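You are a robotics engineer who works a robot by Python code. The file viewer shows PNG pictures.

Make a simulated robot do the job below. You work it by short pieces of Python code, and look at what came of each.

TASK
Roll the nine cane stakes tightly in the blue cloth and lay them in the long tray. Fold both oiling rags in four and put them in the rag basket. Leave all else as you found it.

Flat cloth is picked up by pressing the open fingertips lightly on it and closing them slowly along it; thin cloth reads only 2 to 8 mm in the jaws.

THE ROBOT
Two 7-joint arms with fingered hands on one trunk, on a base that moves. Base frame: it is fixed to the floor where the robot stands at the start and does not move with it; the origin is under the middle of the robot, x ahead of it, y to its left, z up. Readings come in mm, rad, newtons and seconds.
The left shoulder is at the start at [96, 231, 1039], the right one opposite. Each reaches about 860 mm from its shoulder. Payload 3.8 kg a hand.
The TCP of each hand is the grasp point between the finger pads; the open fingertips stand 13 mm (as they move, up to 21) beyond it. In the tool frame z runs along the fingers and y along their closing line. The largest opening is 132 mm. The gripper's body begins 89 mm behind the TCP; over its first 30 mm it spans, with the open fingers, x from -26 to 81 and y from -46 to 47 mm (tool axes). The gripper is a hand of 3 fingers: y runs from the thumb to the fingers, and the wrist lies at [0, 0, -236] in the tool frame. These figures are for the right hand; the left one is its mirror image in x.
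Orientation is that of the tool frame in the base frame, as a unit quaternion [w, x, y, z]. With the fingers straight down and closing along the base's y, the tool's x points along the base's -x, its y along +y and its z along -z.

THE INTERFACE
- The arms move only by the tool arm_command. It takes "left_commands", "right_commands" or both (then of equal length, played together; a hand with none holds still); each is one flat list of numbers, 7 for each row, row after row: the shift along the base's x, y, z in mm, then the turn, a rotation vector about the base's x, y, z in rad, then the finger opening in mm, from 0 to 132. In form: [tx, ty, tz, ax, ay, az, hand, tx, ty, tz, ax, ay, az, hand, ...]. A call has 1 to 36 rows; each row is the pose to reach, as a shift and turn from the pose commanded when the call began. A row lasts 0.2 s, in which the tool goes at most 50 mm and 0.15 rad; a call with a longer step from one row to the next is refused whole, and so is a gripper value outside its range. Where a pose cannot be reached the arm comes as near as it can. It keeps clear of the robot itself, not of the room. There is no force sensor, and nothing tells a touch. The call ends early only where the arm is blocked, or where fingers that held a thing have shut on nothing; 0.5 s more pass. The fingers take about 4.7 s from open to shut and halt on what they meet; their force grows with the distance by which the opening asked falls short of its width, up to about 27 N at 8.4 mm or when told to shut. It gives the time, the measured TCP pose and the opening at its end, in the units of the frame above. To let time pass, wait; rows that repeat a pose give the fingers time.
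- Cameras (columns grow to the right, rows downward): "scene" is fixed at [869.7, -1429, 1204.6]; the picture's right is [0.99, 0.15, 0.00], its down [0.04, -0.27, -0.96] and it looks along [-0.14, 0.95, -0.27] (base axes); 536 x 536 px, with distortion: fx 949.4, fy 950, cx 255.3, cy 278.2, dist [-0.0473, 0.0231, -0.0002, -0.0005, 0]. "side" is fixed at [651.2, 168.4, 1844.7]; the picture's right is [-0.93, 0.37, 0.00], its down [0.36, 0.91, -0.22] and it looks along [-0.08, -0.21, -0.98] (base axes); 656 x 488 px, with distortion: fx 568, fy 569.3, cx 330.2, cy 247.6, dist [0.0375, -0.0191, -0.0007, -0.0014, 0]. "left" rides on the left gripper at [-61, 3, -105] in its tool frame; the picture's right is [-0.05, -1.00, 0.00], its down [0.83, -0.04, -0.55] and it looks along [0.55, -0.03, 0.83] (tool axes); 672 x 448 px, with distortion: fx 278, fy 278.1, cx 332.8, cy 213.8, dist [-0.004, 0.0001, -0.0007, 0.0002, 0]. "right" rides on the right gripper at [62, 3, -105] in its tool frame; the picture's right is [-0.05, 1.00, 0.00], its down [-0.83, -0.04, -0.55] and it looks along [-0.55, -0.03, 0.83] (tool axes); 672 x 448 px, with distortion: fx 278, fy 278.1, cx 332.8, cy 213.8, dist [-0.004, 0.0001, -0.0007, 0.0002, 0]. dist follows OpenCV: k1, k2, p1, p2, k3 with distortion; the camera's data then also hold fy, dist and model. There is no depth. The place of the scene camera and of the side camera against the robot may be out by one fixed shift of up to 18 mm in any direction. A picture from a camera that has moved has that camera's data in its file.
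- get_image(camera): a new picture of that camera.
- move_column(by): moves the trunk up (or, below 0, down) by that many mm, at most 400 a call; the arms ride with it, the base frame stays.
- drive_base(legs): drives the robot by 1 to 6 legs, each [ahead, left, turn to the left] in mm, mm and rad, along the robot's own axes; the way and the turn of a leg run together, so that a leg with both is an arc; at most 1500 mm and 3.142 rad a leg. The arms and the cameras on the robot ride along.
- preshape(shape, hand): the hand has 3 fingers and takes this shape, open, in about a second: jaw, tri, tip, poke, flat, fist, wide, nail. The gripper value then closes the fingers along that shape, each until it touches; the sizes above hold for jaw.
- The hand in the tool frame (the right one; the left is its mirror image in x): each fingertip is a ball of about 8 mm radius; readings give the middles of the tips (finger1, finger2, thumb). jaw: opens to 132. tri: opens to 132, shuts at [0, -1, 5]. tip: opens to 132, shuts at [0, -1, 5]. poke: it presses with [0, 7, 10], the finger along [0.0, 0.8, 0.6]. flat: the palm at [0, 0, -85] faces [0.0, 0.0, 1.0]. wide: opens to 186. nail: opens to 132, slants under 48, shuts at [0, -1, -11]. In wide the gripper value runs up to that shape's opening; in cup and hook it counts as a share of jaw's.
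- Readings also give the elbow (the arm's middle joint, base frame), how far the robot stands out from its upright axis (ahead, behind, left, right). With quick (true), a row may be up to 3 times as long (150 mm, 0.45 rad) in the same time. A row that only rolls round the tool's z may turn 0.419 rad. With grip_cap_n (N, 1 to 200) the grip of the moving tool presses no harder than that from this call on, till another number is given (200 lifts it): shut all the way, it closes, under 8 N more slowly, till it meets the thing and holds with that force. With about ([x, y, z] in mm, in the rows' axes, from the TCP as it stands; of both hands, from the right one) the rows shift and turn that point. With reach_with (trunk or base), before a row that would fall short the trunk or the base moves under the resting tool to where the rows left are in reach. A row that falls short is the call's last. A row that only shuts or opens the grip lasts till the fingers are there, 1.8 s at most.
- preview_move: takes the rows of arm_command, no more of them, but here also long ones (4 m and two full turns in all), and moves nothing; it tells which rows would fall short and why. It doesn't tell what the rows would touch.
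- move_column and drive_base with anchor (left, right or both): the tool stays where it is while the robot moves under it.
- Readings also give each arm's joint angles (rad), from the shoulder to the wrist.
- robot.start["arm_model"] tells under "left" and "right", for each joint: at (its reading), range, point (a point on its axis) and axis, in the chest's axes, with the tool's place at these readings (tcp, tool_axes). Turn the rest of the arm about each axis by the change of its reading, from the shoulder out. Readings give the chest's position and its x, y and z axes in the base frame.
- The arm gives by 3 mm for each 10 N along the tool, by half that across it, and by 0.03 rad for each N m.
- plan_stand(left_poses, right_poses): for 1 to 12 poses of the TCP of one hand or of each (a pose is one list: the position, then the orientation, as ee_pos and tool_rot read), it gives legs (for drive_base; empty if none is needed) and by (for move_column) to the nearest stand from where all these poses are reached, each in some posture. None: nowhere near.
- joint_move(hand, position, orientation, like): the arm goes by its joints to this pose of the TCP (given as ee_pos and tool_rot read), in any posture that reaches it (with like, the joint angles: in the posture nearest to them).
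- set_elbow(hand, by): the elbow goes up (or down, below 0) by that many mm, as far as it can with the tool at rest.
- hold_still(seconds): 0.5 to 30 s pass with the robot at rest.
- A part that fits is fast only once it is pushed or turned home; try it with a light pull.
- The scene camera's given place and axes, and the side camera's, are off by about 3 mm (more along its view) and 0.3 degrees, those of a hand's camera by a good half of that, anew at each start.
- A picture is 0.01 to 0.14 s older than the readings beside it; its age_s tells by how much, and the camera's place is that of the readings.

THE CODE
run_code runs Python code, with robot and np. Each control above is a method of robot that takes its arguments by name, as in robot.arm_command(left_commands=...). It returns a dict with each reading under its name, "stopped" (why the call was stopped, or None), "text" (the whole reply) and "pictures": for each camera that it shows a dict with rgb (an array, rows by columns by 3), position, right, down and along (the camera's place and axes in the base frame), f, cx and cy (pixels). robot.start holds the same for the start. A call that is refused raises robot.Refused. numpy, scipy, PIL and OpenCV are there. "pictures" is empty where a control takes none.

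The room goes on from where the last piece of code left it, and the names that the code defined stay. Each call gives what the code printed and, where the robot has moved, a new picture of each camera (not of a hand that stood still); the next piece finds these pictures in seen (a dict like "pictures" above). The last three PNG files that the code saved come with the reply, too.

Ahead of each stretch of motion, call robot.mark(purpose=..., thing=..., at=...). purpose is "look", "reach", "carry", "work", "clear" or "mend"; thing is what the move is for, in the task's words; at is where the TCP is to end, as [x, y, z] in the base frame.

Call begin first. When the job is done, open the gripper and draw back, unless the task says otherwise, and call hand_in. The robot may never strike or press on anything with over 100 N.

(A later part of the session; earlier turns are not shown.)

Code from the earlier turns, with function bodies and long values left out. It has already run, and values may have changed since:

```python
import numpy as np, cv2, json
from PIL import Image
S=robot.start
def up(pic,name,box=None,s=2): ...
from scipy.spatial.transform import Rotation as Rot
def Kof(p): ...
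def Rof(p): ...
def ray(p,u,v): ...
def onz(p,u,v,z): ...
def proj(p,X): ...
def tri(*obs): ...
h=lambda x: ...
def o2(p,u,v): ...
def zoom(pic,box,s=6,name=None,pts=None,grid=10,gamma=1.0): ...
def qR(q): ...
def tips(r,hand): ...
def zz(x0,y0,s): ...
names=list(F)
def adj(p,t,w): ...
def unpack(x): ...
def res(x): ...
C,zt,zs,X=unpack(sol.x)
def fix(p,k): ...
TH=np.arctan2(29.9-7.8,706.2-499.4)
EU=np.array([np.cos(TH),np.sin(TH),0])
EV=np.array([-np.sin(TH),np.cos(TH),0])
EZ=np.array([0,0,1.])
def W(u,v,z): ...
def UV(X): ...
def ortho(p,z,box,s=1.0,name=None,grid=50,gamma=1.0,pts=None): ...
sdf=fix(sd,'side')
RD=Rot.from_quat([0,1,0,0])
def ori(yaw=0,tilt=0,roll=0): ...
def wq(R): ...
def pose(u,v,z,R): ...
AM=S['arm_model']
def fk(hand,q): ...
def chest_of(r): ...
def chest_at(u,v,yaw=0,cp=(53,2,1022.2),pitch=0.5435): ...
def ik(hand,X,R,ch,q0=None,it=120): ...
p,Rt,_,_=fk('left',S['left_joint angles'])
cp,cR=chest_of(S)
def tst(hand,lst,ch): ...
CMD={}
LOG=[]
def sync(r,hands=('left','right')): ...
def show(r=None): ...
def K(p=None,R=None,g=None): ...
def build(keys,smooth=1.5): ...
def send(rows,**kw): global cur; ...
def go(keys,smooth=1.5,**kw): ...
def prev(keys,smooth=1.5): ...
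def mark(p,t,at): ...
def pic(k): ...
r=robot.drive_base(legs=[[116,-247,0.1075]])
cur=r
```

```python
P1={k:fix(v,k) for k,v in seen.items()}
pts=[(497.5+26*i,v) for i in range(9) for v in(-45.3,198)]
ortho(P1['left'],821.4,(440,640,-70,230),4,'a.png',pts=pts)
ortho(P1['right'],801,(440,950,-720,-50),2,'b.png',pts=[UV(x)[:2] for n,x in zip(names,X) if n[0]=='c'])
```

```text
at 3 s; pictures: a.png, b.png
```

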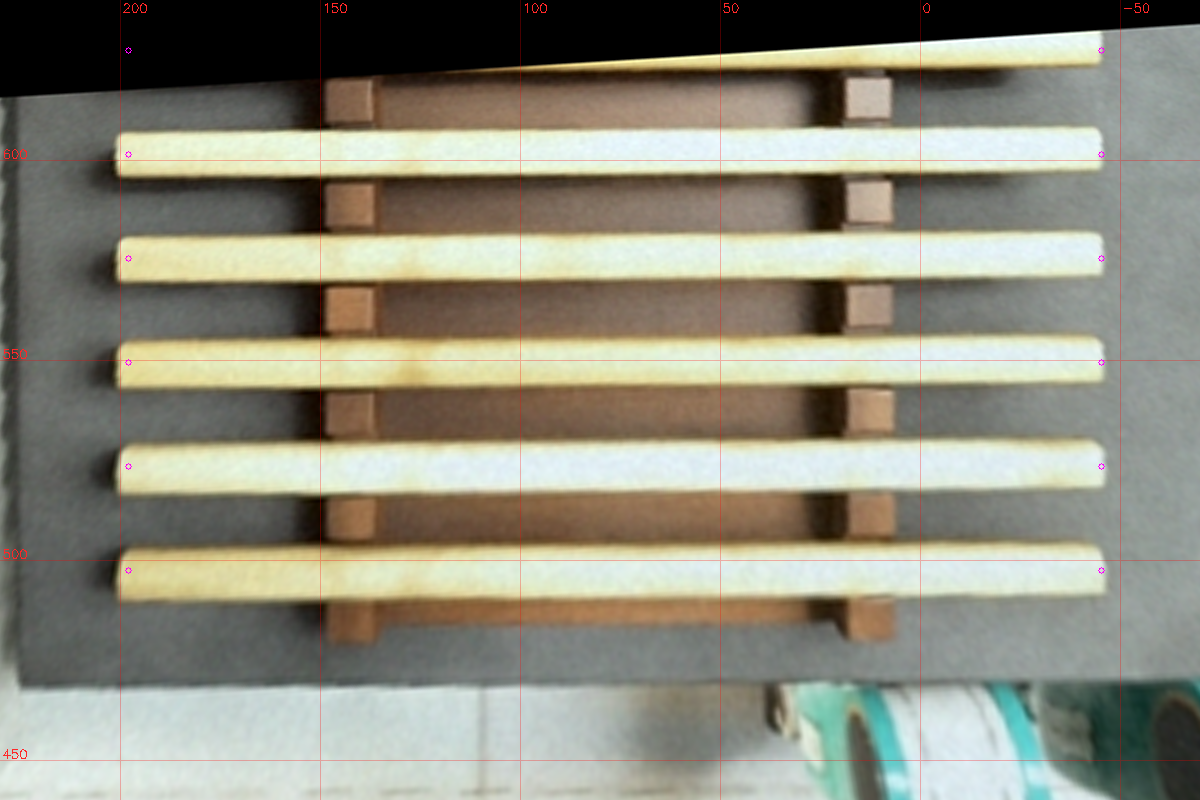

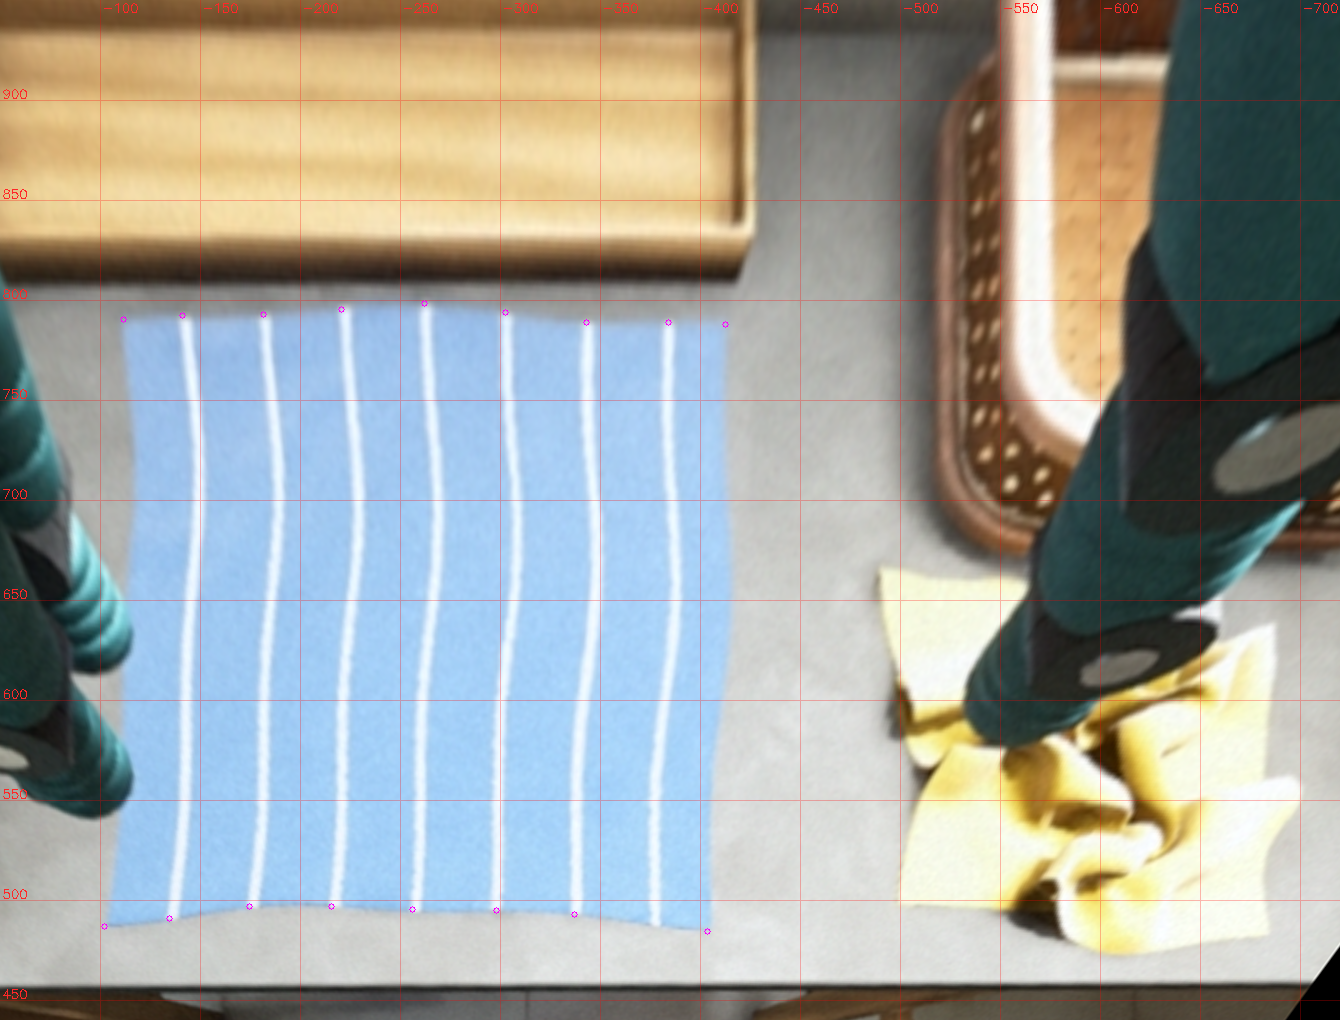

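```python
RY=ori(90)
keys=[dict(L=((494,77,862),RY,22),n=19)]
prev(keys)
mark('reach','cane stake',(494,77,830))
r=go(keys);show()
pl=fix(r['pictures']['left'],'left') if 'left' in r['pictures'] else pic('left')
Tl=tips(cur,'left');print(UV(Tl))
zoom(pl,(180,60,500,330),4,'a.png',np.vstack([proj(pl,Tl),proj(pl,[W(497.5+26*i,v,821.4) for i in range(3) for v in(-45,77,140)])]))
```

```text
21 rows: every row is in reach
left fingertips at the last pose, as now bent (base frame): [[408.0, 133.0, 857.0], [411.0, 109.0, 857.0], [557.0, 137.0, 858.0]]
left uvz [493.9  77.2 862. ] w 22.3 zax [ 0.  0. -1.] yax [-1. -0. -0.] tips [[-12.0, 19.4, 5.7], [11.8, 19.6, 4.9], [-0.6, -19.8, 3.3]] q [ 2.44  1.87 -1.78  2.28 -1.32  1.48  0.86] elb [ 278.  284. 1119.]
right uvz [ 469.2 -311.5 1045.9] w 131.8 zax [-0.01  0.   -1.  ] yax [-0.01  1.    0.  ] tips [[11.4, 74.5, 5.7], [-12.3, 73.4, 5.0], [-0.3, -75.0, 3.3]] q [ 2.66  1.05 -1.31  1.93  2.26 -1.72 -0.03] elb [ 440. -603. 1220.]
t 7.7 stopped None
[[474.49892102  89.14910777 856.27436915]
 [474.32240032  65.34685044 857.0101588 ]
 [513.70397286  77.78500984 858.76056869]]
at 8 s; pictures: scene, left, side, a.png
```

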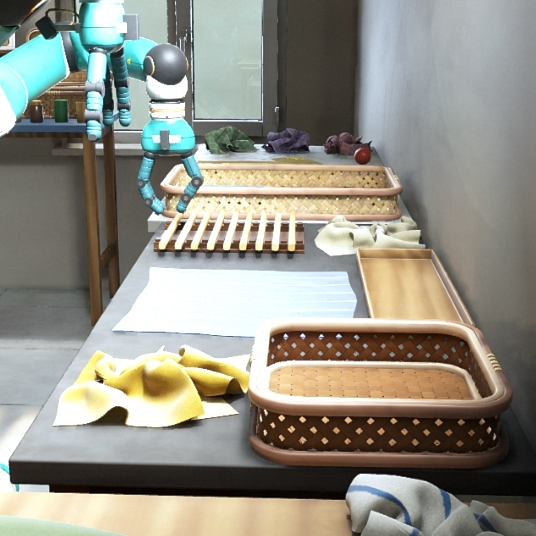

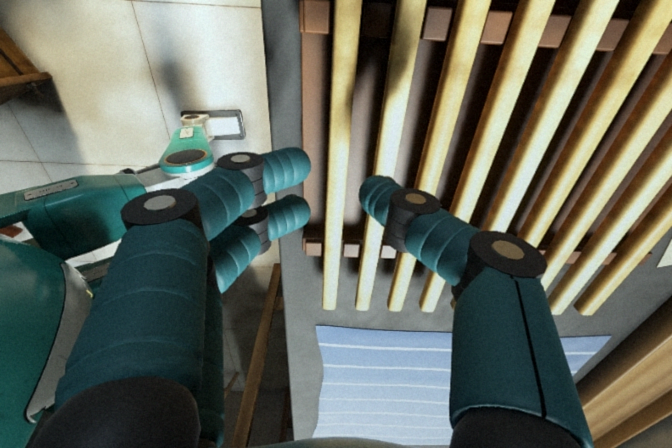

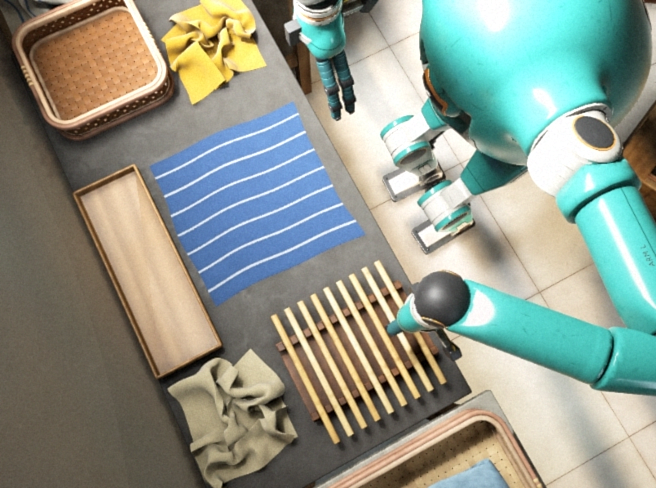

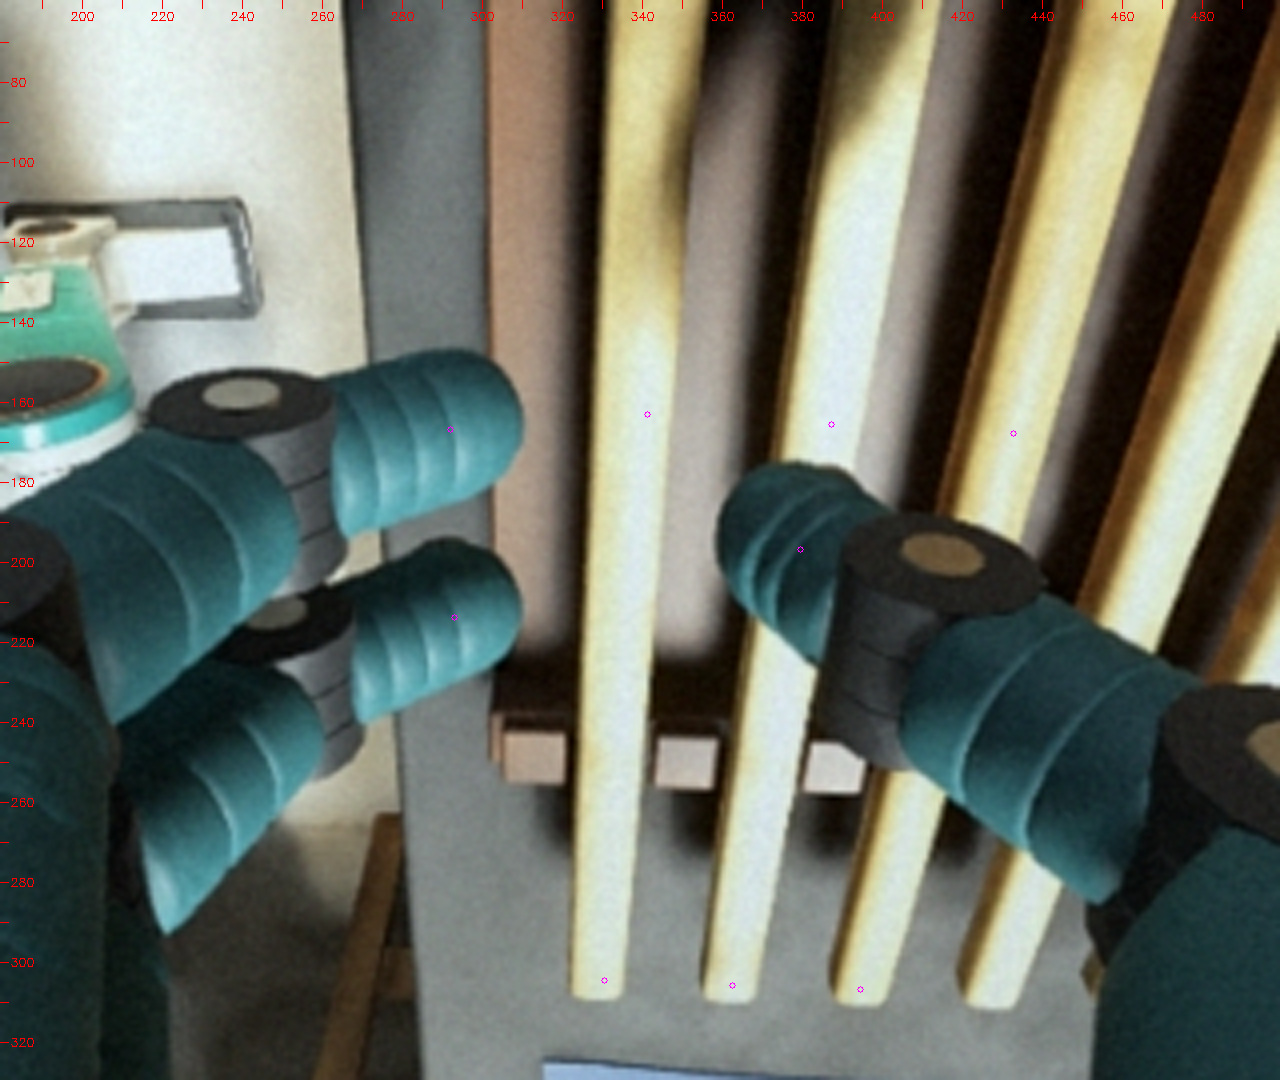

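```python
ps=fix(seen['scene'],'scene')
def endview(p,v,box,s=4,name=None,gamma=1.0,pts=None,grid=20):
    u0,u1,z0,z1=box
    us=u0+(np.arange(int((u1-u0)*s))+.5)/s; zs=z1-(np.arange(int((z1-z0)*s))+.5)/s
    Z,U=np.meshgrid(zs,us,indexing='ij')
    Xp=U[...,None]*EU+v*EV+Z[...,None]*EZ
    uv=proj(p,Xp.reshape(-1,3)).reshape(*U.shape,2).astype(np.float32)
    im=cv2.remap(p['rgb'],uv[...,0],uv[...,1],cv2.INTER_CUBIC)
    if gamma!=1: im=(255*(im/255.)**gamma).astype(np.uint8)
    ov=im.copy()
    for u in range(int(np.ceil(u0/grid))*grid,int(u1),grid): cv2.line(ov,(int((u-u0)*s),0),(int((u-u0)*s),im.shape[0]),(255,0,0),1)
    for z in range(int(np.ceil(z0/grid))*grid,int(z1),grid): cv2.line(ov,(0,int((z1-z)*s)),(im.shape[1],int((z1-z)*s)),(255,0,0),1)
    im=cv2.addWeighted(im,0.75,ov,0.25,0)
    for u in range(int(np.ceil(u0/grid))*grid,int(u1),grid): cv2.putText(im,str(u),(int((u-u0)*s)+2,12),0,0.42,(255,40,40),1)
    for z in range(int(np.ceil(z0/grid))*grid,int(z1),grid): cv2.putText(im,str(z),(2,int((z1-z)*s)-2),0,0.42,(255,40,40),1)
    if pts is not None:
        for q in pts: cv2.circle(im,(int((q[0]-u0)*s),int((z1-q[1])*s)),3,(255,0,255),1)
    if name: Image.fromarray(im).save(name)
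    return im
endview(ps,77,(400,620,790,1060),4,'a.png',pts=UV(Tl)[:,[0,2]])
endview(ps,-45,(470,600,790,850),9,'b.png',gamma=2.5,grid=10)
```

```text
at 8 s; pictures: a.png, b.png
```

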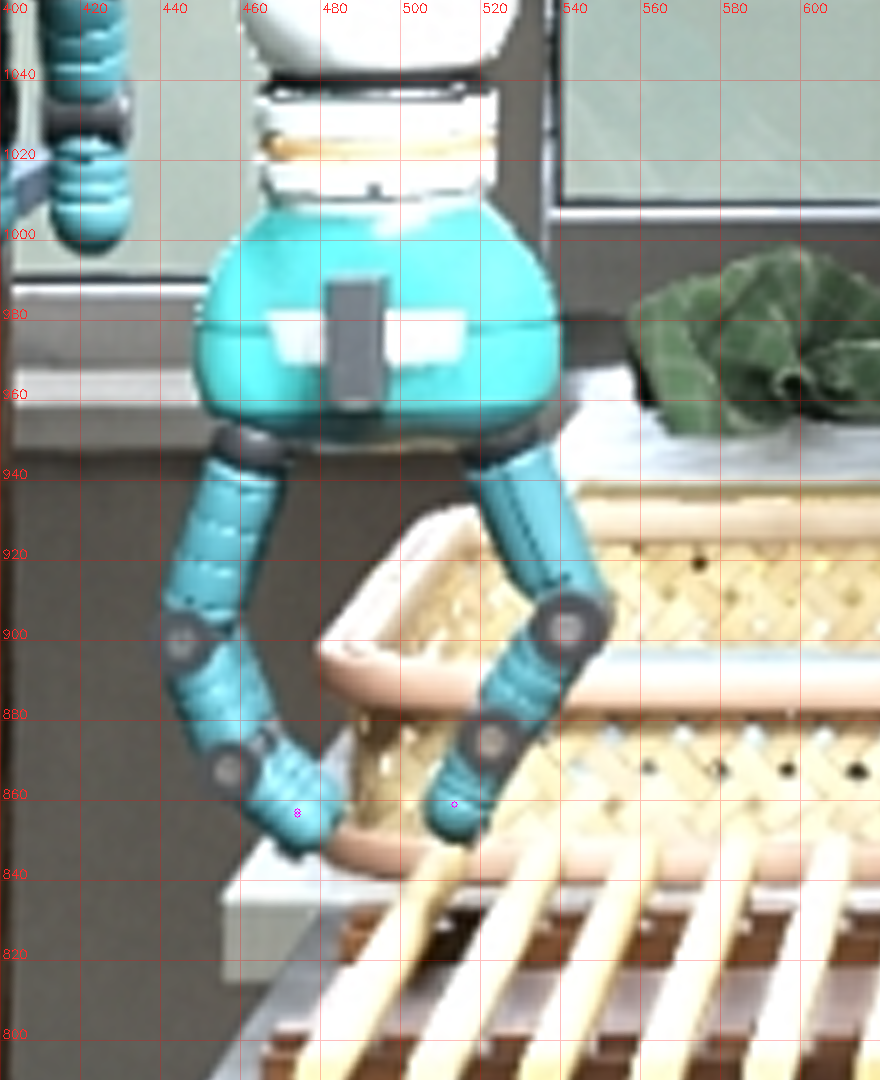

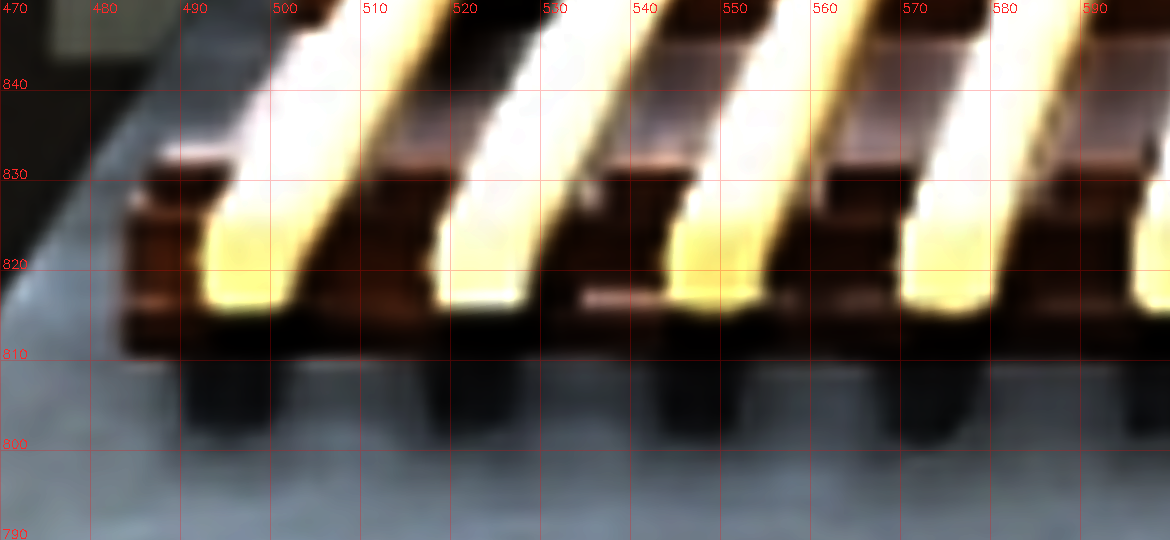

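```python
RP=ori(90,-5)
mark('reach','cane stake',(494,77,829))
r=go([dict(L=((494,77.5,842),RP,15.5),n=2.5),dict(L=((494,77.5,829),RP,15.5),v=6)],smooth=1)
show()
r=go([dict(L=(None,None,0),n=1)],smooth=0,grip_cap_n=8);show()
pl=pic('left');zoom(pl,(230,90,450,330),4,'a.png')
mark('carry','cane stake',(690,-260,812))
r=go([dict(L=((494,77.5,840),None,0),v=7),dict(L=((500,65,868),None,0),v=20)],smooth=1);show()
```

```text
left uvz [493.4  77.8 829.4] w 15.5 zax [ 0.08 -0.   -1.  ] yax [-1.    0.   -0.08] tips [[-11.8, 15.8, 5.1], [12.6, 16.0, 5.0], [-0.1, -16.1, 4.2]] q [ 2.36  1.91 -1.81  2.36 -1.46  1.34  0.91] elb [ 266.  288. 1112.]
right uvz [ 468.9 -311.6 1046. ] w 131.8 zax [-0.01  0.   -1.  ] yax [-0.01  1.    0.  ] tips [[11.4, 74.5, 5.7], [-12.3, 73.4, 5.0], [-0.3, -75.0, 3.3]] q [ 2.66  1.05 -1.31  1.93  2.26 -1.72 -0.03] elb [ 440. -603. 1220.]
t 9.2 stopped None
left uvz [493.9  77.8 829.2] w 6.8 zax [ 0.08 -0.   -1.  ] yax [-1.    0.   -0.08] tips [[-11.9, 11.9, 5.6], [11.2, 12.2, 5.9], [-0.7, -13.3, 3.5]] q [ 2.36  1.91 -1.81  2.36 -1.46  1.34  0.91] elb [ 266.  288. 1112.]
right uvz [ 469.2 -311.5 1045.9] w 131.8 zax [-0.01  0.   -1.  ] yax [-0.01  1.    0.  ] tips [[11.4, 74.5, 5.7], [-12.3, 73.4, 5.0], [-0.3, -75.0, 3.3]] q [ 2.66  1.05 -1.31  1.93  2.26 -1.72 -0.03] elb [ 440. -603. 1220.]
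t 10.4 stopped None
left uvz [499.9  65.7 868.5] w 7.2 zax [ 0.08 -0.   -1.  ] yax [-1.   -0.   -0.08] tips [[-11.9, 11.9, 5.6], [12.7, 11.2, 4.7], [-0.7, -13.3, 3.5]] q [ 2.42  1.87 -1.72  2.33 -1.36  1.44  0.92] elb [ 276.  284. 1119.]
right uvz [ 469.1 -311.5 1045.9] w 131.8 zax [-0.01  0.   -1.  ] yax [-0.01  1.    0.  ] tips [[11.4, 74.5, 5.7], [-12.3, 73.4, 5.0], [-0.3, -75.0, 3.3]] q [ 2.66  1.05 -1.31  1.93  2.26 -1.72 -0.03] elb [ 440. -603. 1220.]
t 11.9 stopped None
at 12 s; pictures: scene, left, side, a.png
```

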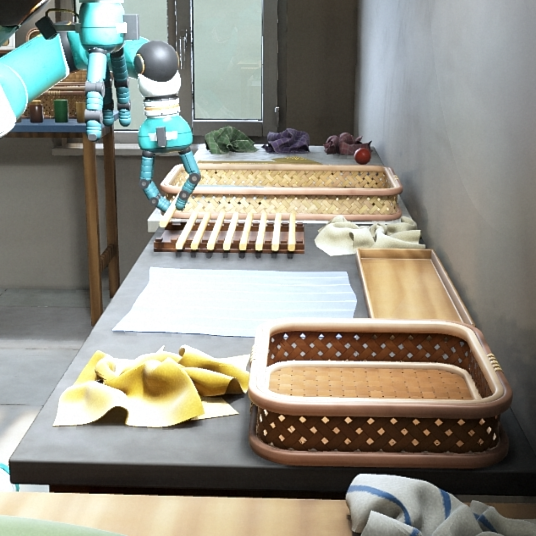

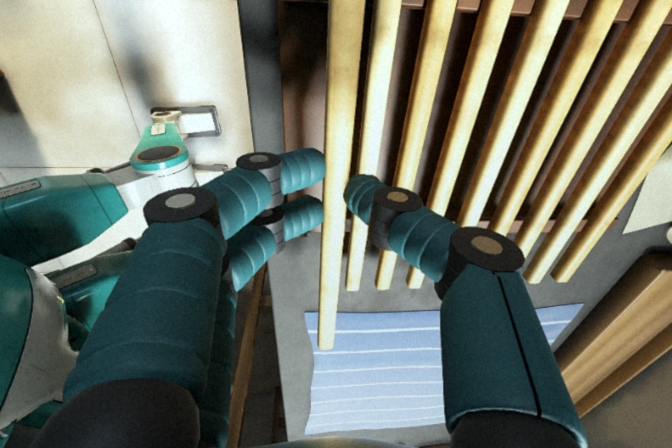

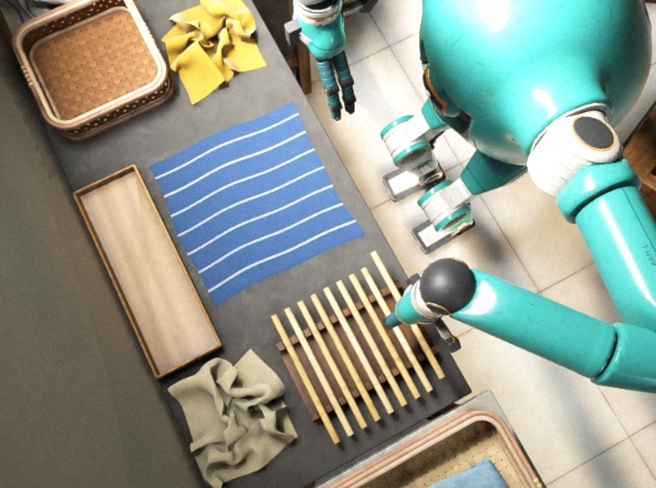

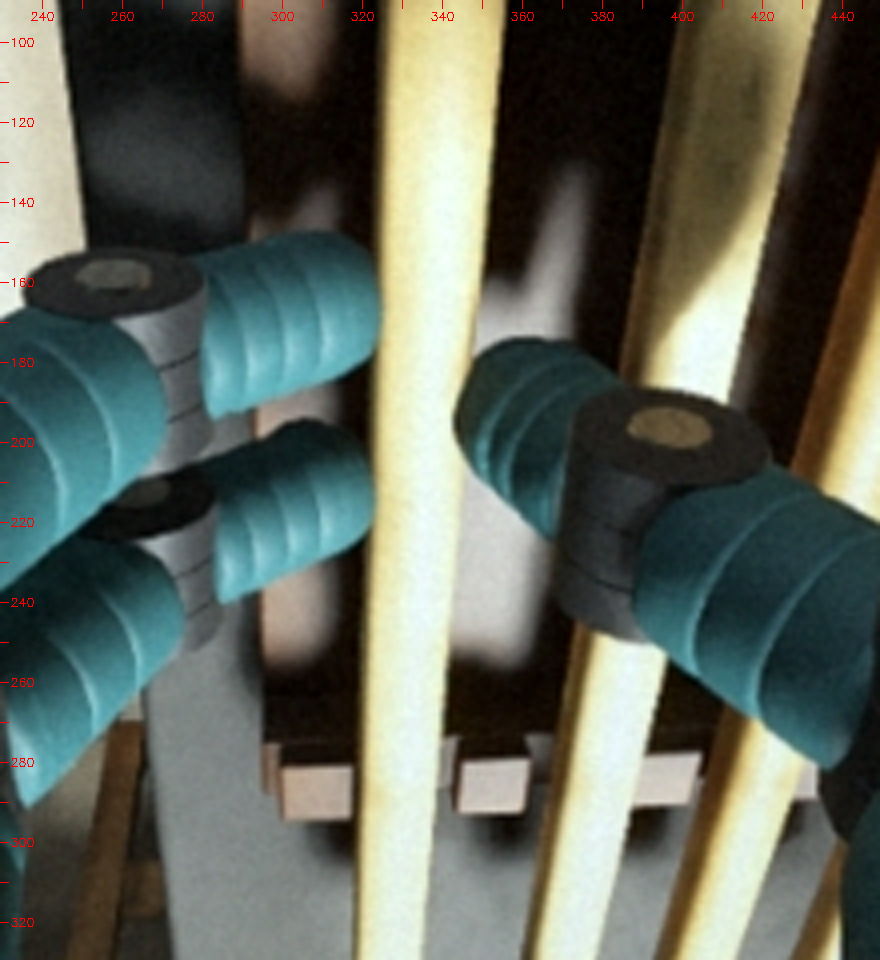

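```python
keys=[dict(L=((660,-225,866),RP,0),R=((640,-455,930),ori(72),70),n=10),dict(L=((682,-262,836),RP,0),R=((675,-470,890),ori(90),50),n=4)]
prev(keys)
mark('carry','cane stake',(682,-262,817))
r=go(keys);show()
pl=pic('left');pr=pic('right')
cpts=[UV(x)[:2] for n,x in zip(names,X) if n[0]=='c']
ortho(pl,801,(470,830,-450,-200),3,'a.png',pts=cpts)
ortho(pr,801,(470,830,-450,-80),3,'b.png',pts=cpts)
```

```text
16 rows: every row is in reach
left fingertips at the last pose, as now bent (base frame): [[693.0, -177.0, 830.0], [697.0, -201.0, 830.0], [719.0, -186.0, 833.0]]
right fingertips at the last pose, as now bent (base frame): [[649.0, -415.0, 885.0], [646.0, -391.0, 885.0], [795.0, -387.0, 886.0]]
left uvz [ 681.8 -262.   836.6] w 7.2 zax [ 0.09  0.   -1.  ] yax [-1.   -0.   -0.09] tips [[-12.2, 11.0, 4.8], [12.7, 11.2, 4.7], [-0.7, -13.3, 3.5]] q [ 2.37  0.64 -1.68  1.34 -1.3   1.34  1.16] elb [ 512.   -7. 1120.]
right uvz [ 674.8 -470.4  889.7] w 47.9 zax [ 0.  0. -1.] yax [-1. -0. -0.] tips [[12.1, 32.3, 5.3], [-12.0, 32.4, 5.4], [0.6, -31.8, 4.4]] q [ 2.1   1.2  -1.28  1.56  1.75 -1.67 -2.29] elb [ 459. -674. 1090.]
t 15.6 stopped None
at 16 s; pictures: scene, right, left, side, a.png, b.png
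```

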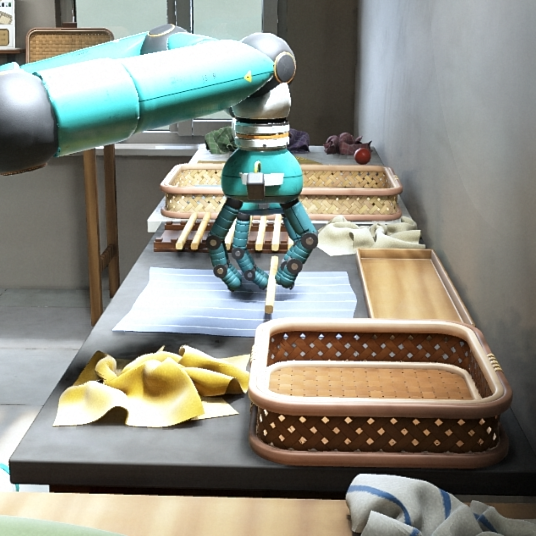

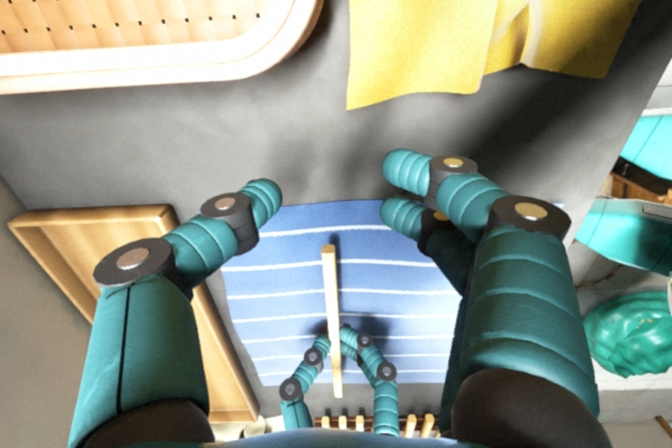

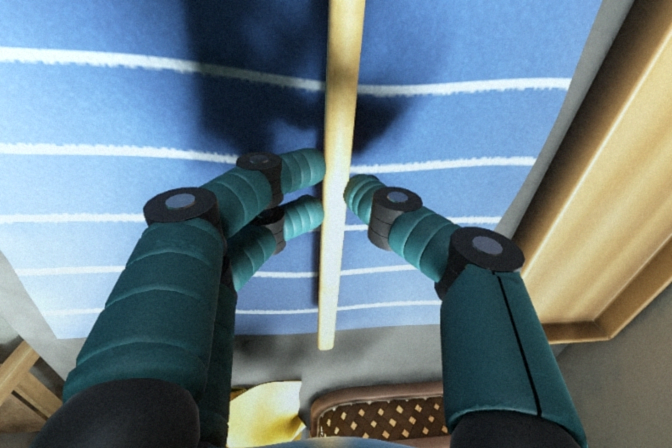

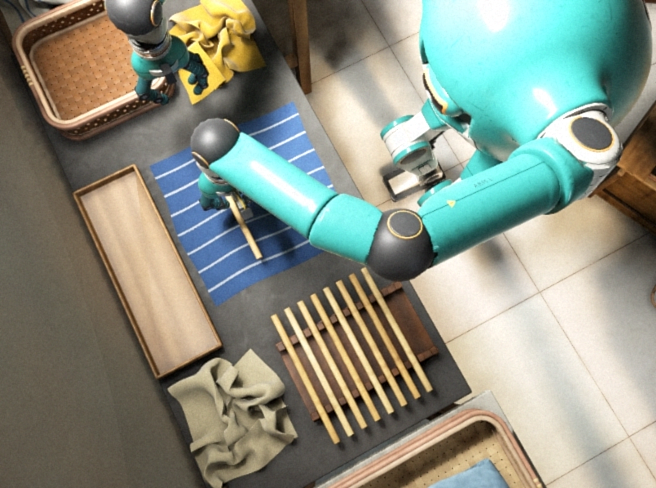

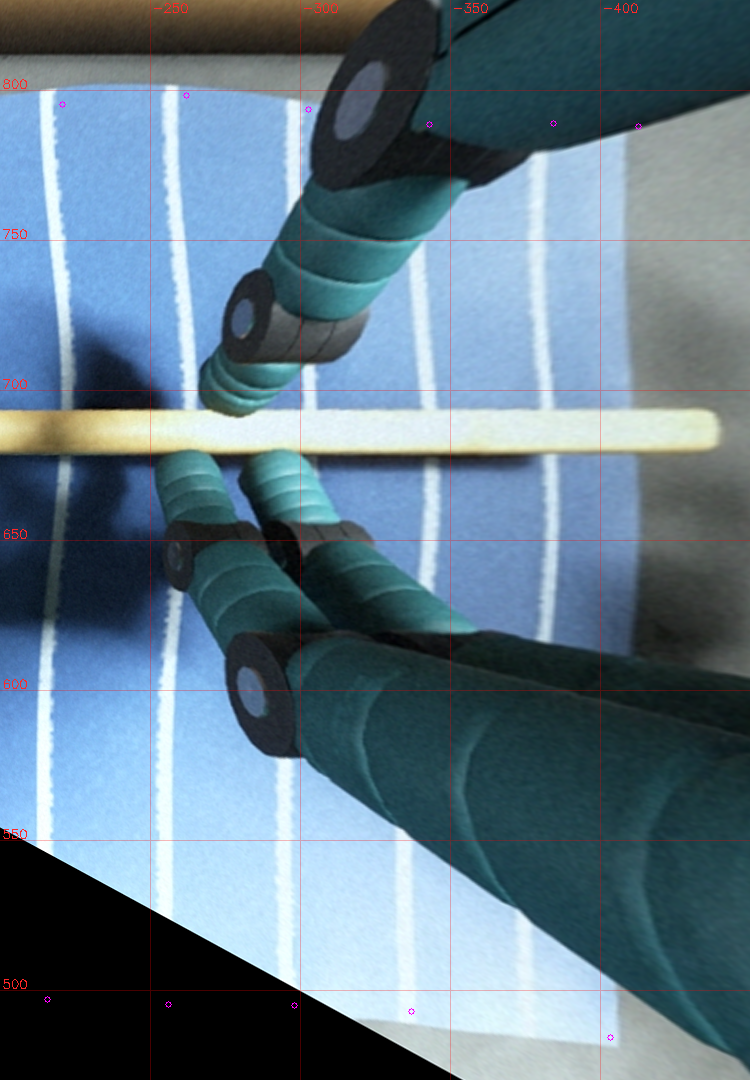

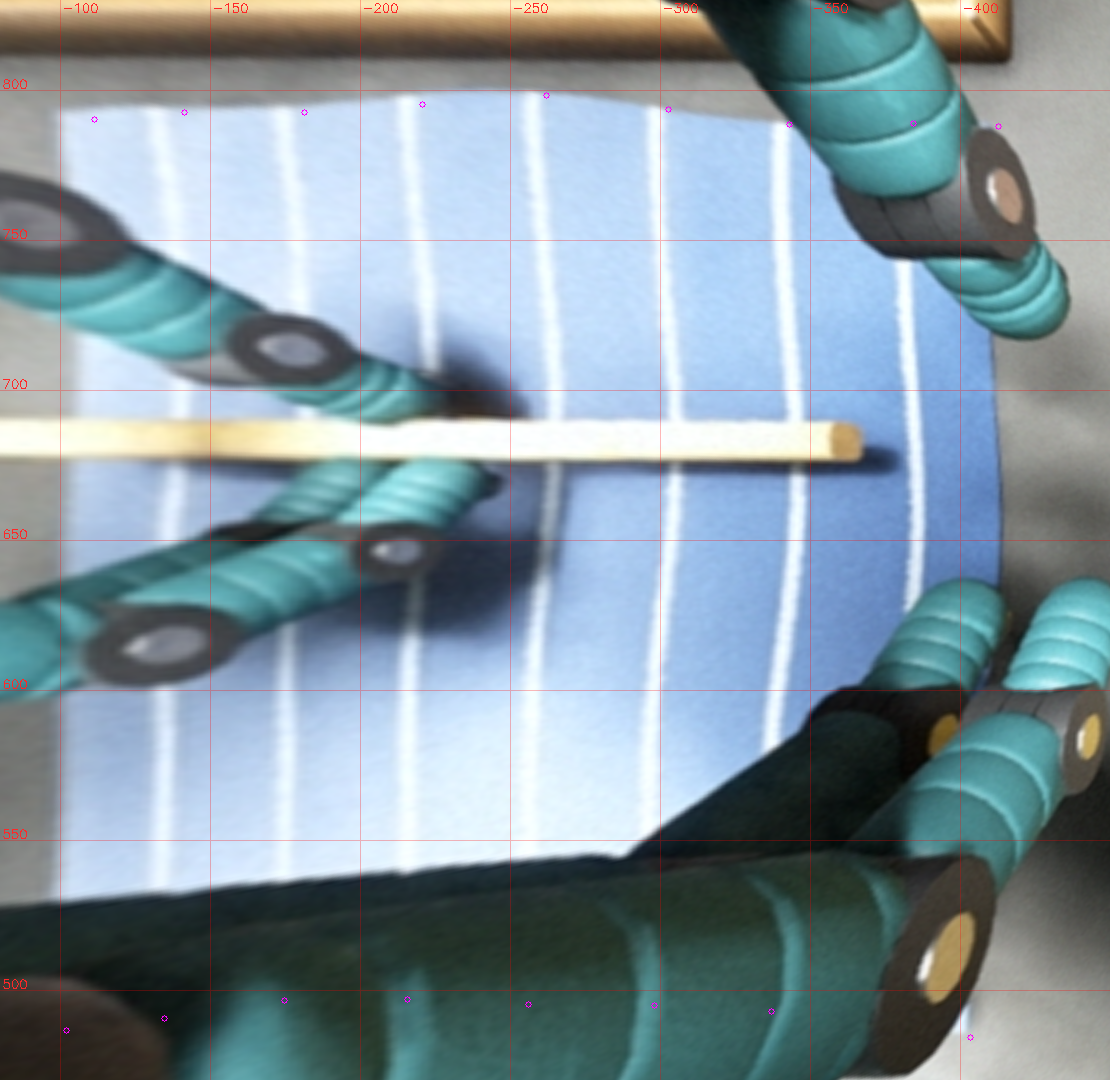

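```python
zoom(pr,(300,225,360,275),14,'b.png')
r=go([dict(L=((682,-262,818.5),RP,0),v=7)],smooth=1);show()
pr=pic('right');im1=zoom(pr,(270,210,400,400),4)
mark('clear','cane stake',(675,-240,865))
r=go([dict(L=(None,None,15.5),n=1)],smooth=0)
r=go([dict(L=((682,-262,835),RP,15.5),v=14),dict(L=((665,-215,868),RP,15.5),v=40)],smooth=1);show()
pr=pic('right');im2=zoom(pr,(270,210,400,400),4)
Image.fromarray(np.hstack([im1,im2])).save('a.png')
```

```text
left uvz [ 682.1 -262.   818.3] w 7.2 zax [ 0.09  0.   -1.  ] yax [-1.   -0.   -0.09] tips [[-12.2, 11.0, 4.8], [12.7, 11.2, 4.7], [-0.7, -13.3, 3.5]] q [ 2.34  0.63 -1.69  1.35 -1.32  1.31  1.17] elb [ 515.   -9. 1111.]
right uvz [ 674.7 -470.4  889.8] w 49.3 zax [ 0.  0. -1.] yax [-1. -0. -0.] tips [[12.0, 33.2, 5.5], [-13.2, 33.1, 4.6], [0.2, -34.5, 3.9]] q [ 2.1   1.2  -1.28  1.56  1.75 -1.67 -2.29] elb [ 459. -674. 1090.]
t 16.7 stopped None
left uvz [ 664.5 -214.9  868.3] w 14.0 zax [ 0.09  0.   -1.  ] yax [-1.   -0.   -0.09] tips [[-12.5, 15.4, 5.2], [11.3, 15.9, 5.0], [0.4, -16.8, 5.1]] q [ 2.43  0.81 -1.69  1.52 -1.26  1.36  1.17] elb [ 498.   42. 1146.]
right uvz [ 674.6 -470.2  890. ] w 49.3 zax [ 0.  0. -1.] yax [-1. -0. -0.] tips [[12.0, 33.2, 5.5], [-13.2, 33.1, 4.6], [0.2, -34.5, 3.9]] q [ 2.11  1.2  -1.28  1.56  1.76 -1.68 -2.29] elb [ 459. -674. 1089.]
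t 18.9 stopped None
at 19 s; pictures: scene, left, side, b.png, a.png
```

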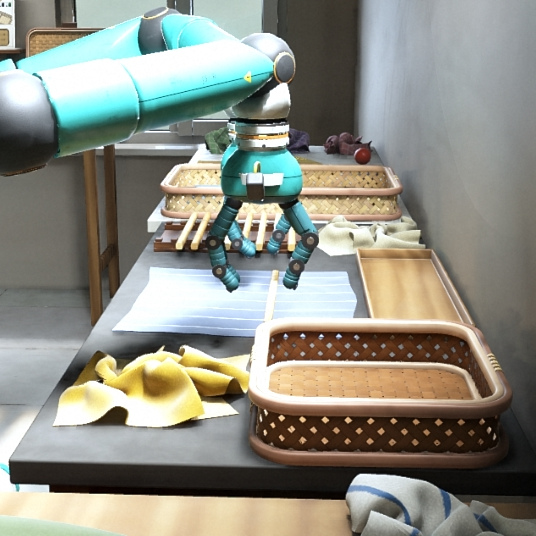

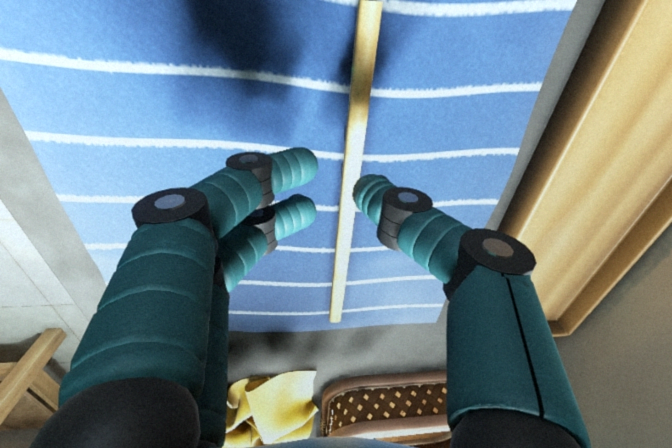

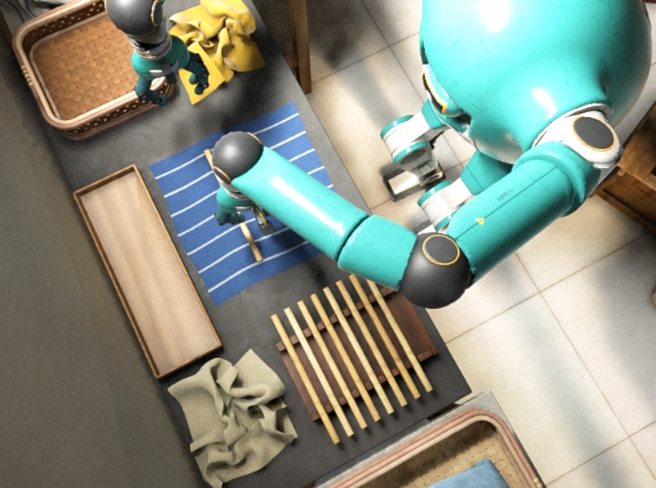

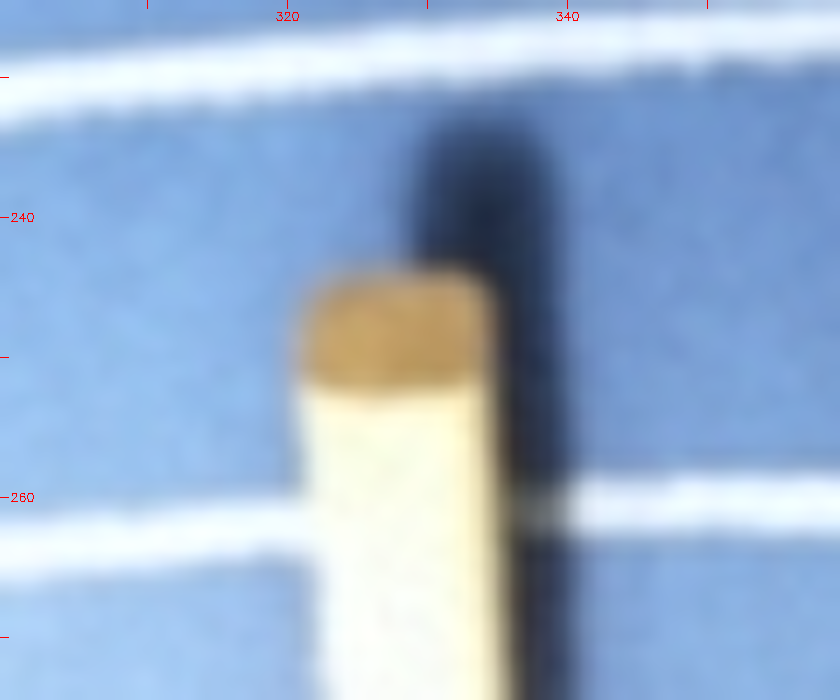

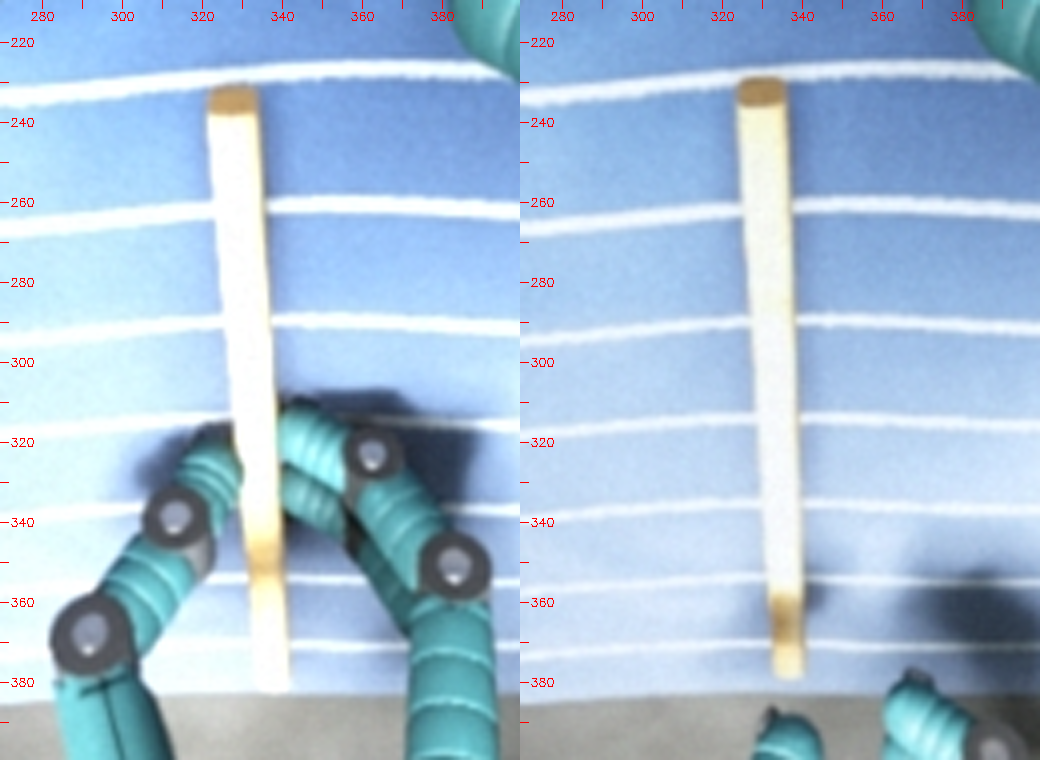

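```python
def pick(i,first=False):
    u=494+26*i
    mark('reach','cane stake',(u,77.5,829))
    ks=[] if first else [dict(L=(UV(CMD['left'][0])+[0,0,18],RP,15.5),v=16)]
    zc=max(866,UV(CMD['left'][0])[2]+(0 if first else 22))
    ks+=[dict(L=((u+0.15*(670-u),0,zc),RP,15.5)),dict(L=((u,77.5,846),RP,15.5),v=36),dict(L=((u,77.5,837),RP,15.5),v=7),dict(L=((u,77.5,829),RP,15.5),v=5)]
    r=go(ks,smooth=1.2)
    if r['stopped']: return False
    r=go([dict(L=(None,None,0),n=1)],smooth=0,grip_cap_n=8)
    print('pick',i,UV(r['left_ee_pos']).round(1),r['left_width'],r['left_fingertips'])
    return r['left_width']>4
def carry(u1,z1,v1=-262,zstop=None):
    u=UV(CMD['left'][0])[0]
    mark('carry','cane stake',(u1,v1,z1))
    zc=max(862,z1+26)
    r=go([dict(L=((u,77.5,842),RP,0),v=8),dict(L=((u+0.06*(u1-u),55,zc),RP,0),v=30),dict(L=((u1-0.05*(u1-u),v1+30,zc),RP,0)),dict(L=((u1,v1,z1+14),RP,0),v=22),dict(L=((u1,v1,z1),RP,0),v=6)],smooth=1.2)
    print('at',UV(r['left_ee_pos']).round(1),r['left_width'])
def letgo():
    p=UV(CMD['left'][0]);mark('clear','cane stake',p+[0,0,18])
    go([dict(L=(None,None,15.5),n=1)],smooth=0)
def pileview(z,name='a.png'):
    pr=pic('right');pl=pic('left')
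    A=zoom(pr,(290,205,400,400),5);B=zoom(pl,(265,0,425,390),2.5)
    Image.fromarray(np.hstack([A,B[:A.shape[0]]])).save(name)
if pick(1,first=True):
    carry(669.5,824.5);pileview(812,'a.png')
```

```text
pick 1 [520.   78.1 829.3] 9.0 [[-11.7, 12.3, 5.1], [12.1, 11.6, 4.8], [-0.2, -12.9, 4.5]]
at [ 669.2 -262.3  826. ] 9.0
at 26 s; pictures: scene, left, side, a.png
```

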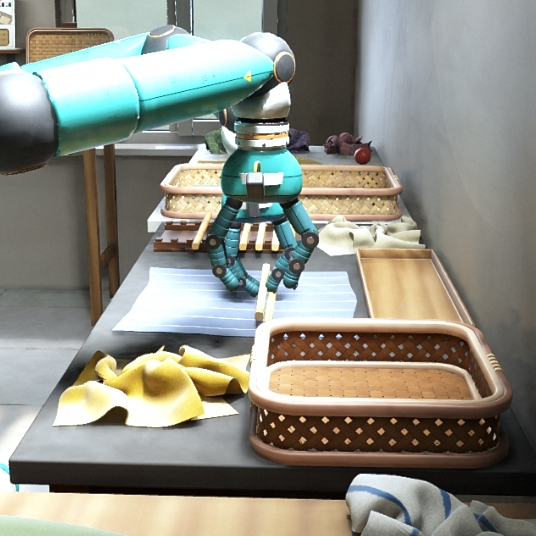

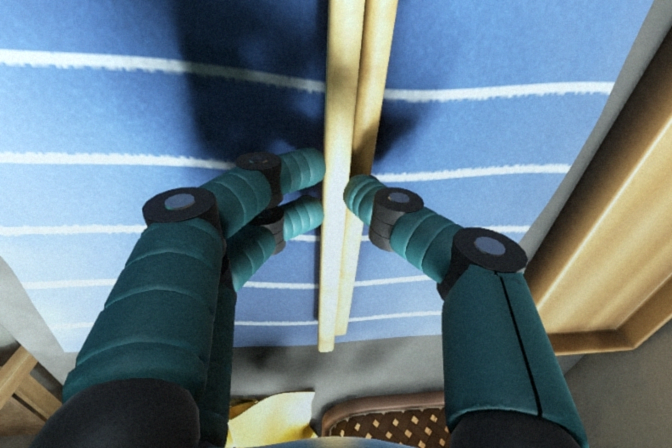

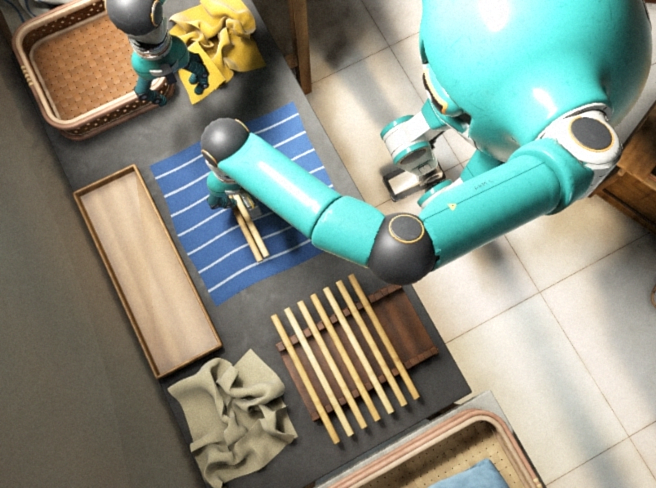

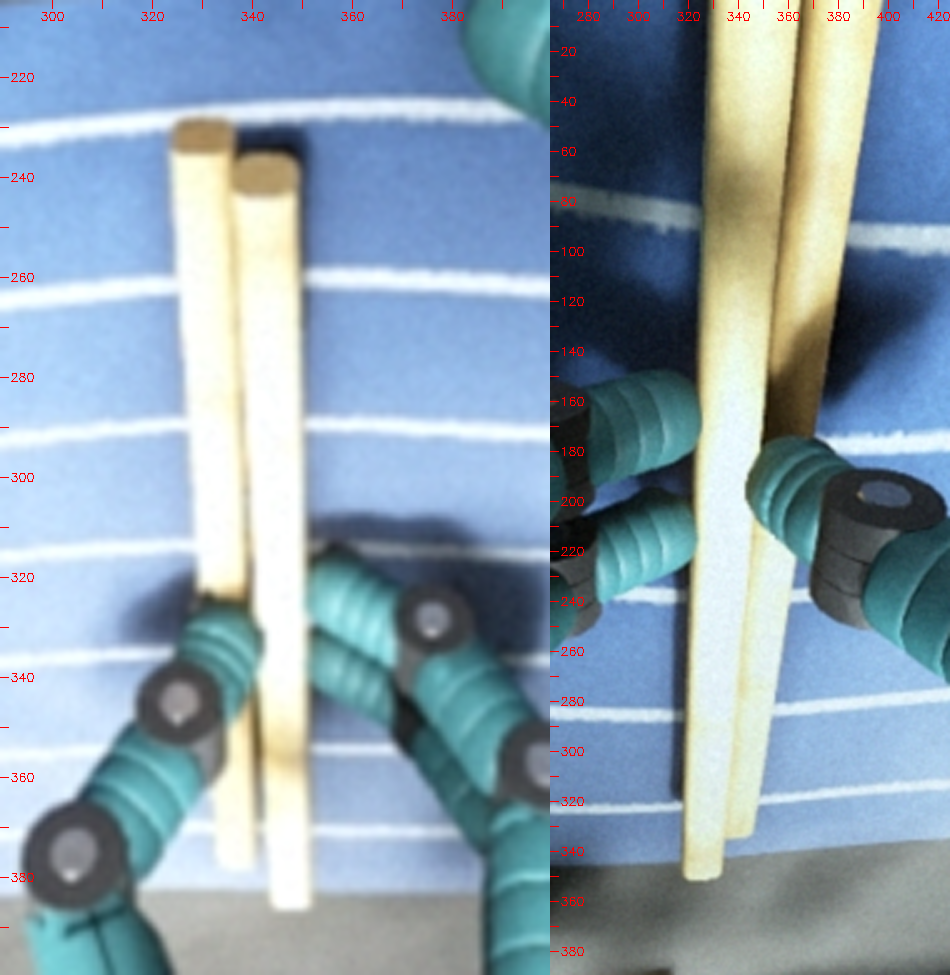

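```python
letgo();show();pileview(812,'a.png')
if pick(2):
    pr=pic('right');zoom(pr,(290,205,400,400),5,'b.png')
```

```text
left uvz [ 668.9 -262.1  825.5] w 14.8 zax [ 0.09  0.   -1.  ] yax [-1.   -0.   -0.09] tips [[-12.0, 16.7, 5.4], [12.3, 14.6, 4.5], [0.0, -16.4, 4.3]] q [ 2.36  0.65 -1.69  1.41 -1.31  1.31  1.21] elb [ 5.130e+02 -1.000e+00  1.118e+03]
right uvz [ 674.5 -470.   890. ] w 49.3 zax [ 0.  0. -1.] yax [-1. -0. -0.] tips [[12.0, 33.2, 5.5], [-13.2, 33.1, 4.6], [0.2, -34.5, 3.9]] q [ 2.1   1.2  -1.28  1.56  1.75 -1.67 -2.29] elb [ 459. -673. 1090.]
t 27.4 stopped None
pick 2 [545.7  77.5 829.7] 6.8 [[-11.6, 11.7, 4.6], [12.6, 11.4, 4.8], [-0.1, -13.2, 4.4]]
at 32 s; pictures: scene, left, side, a.png, b.png
```

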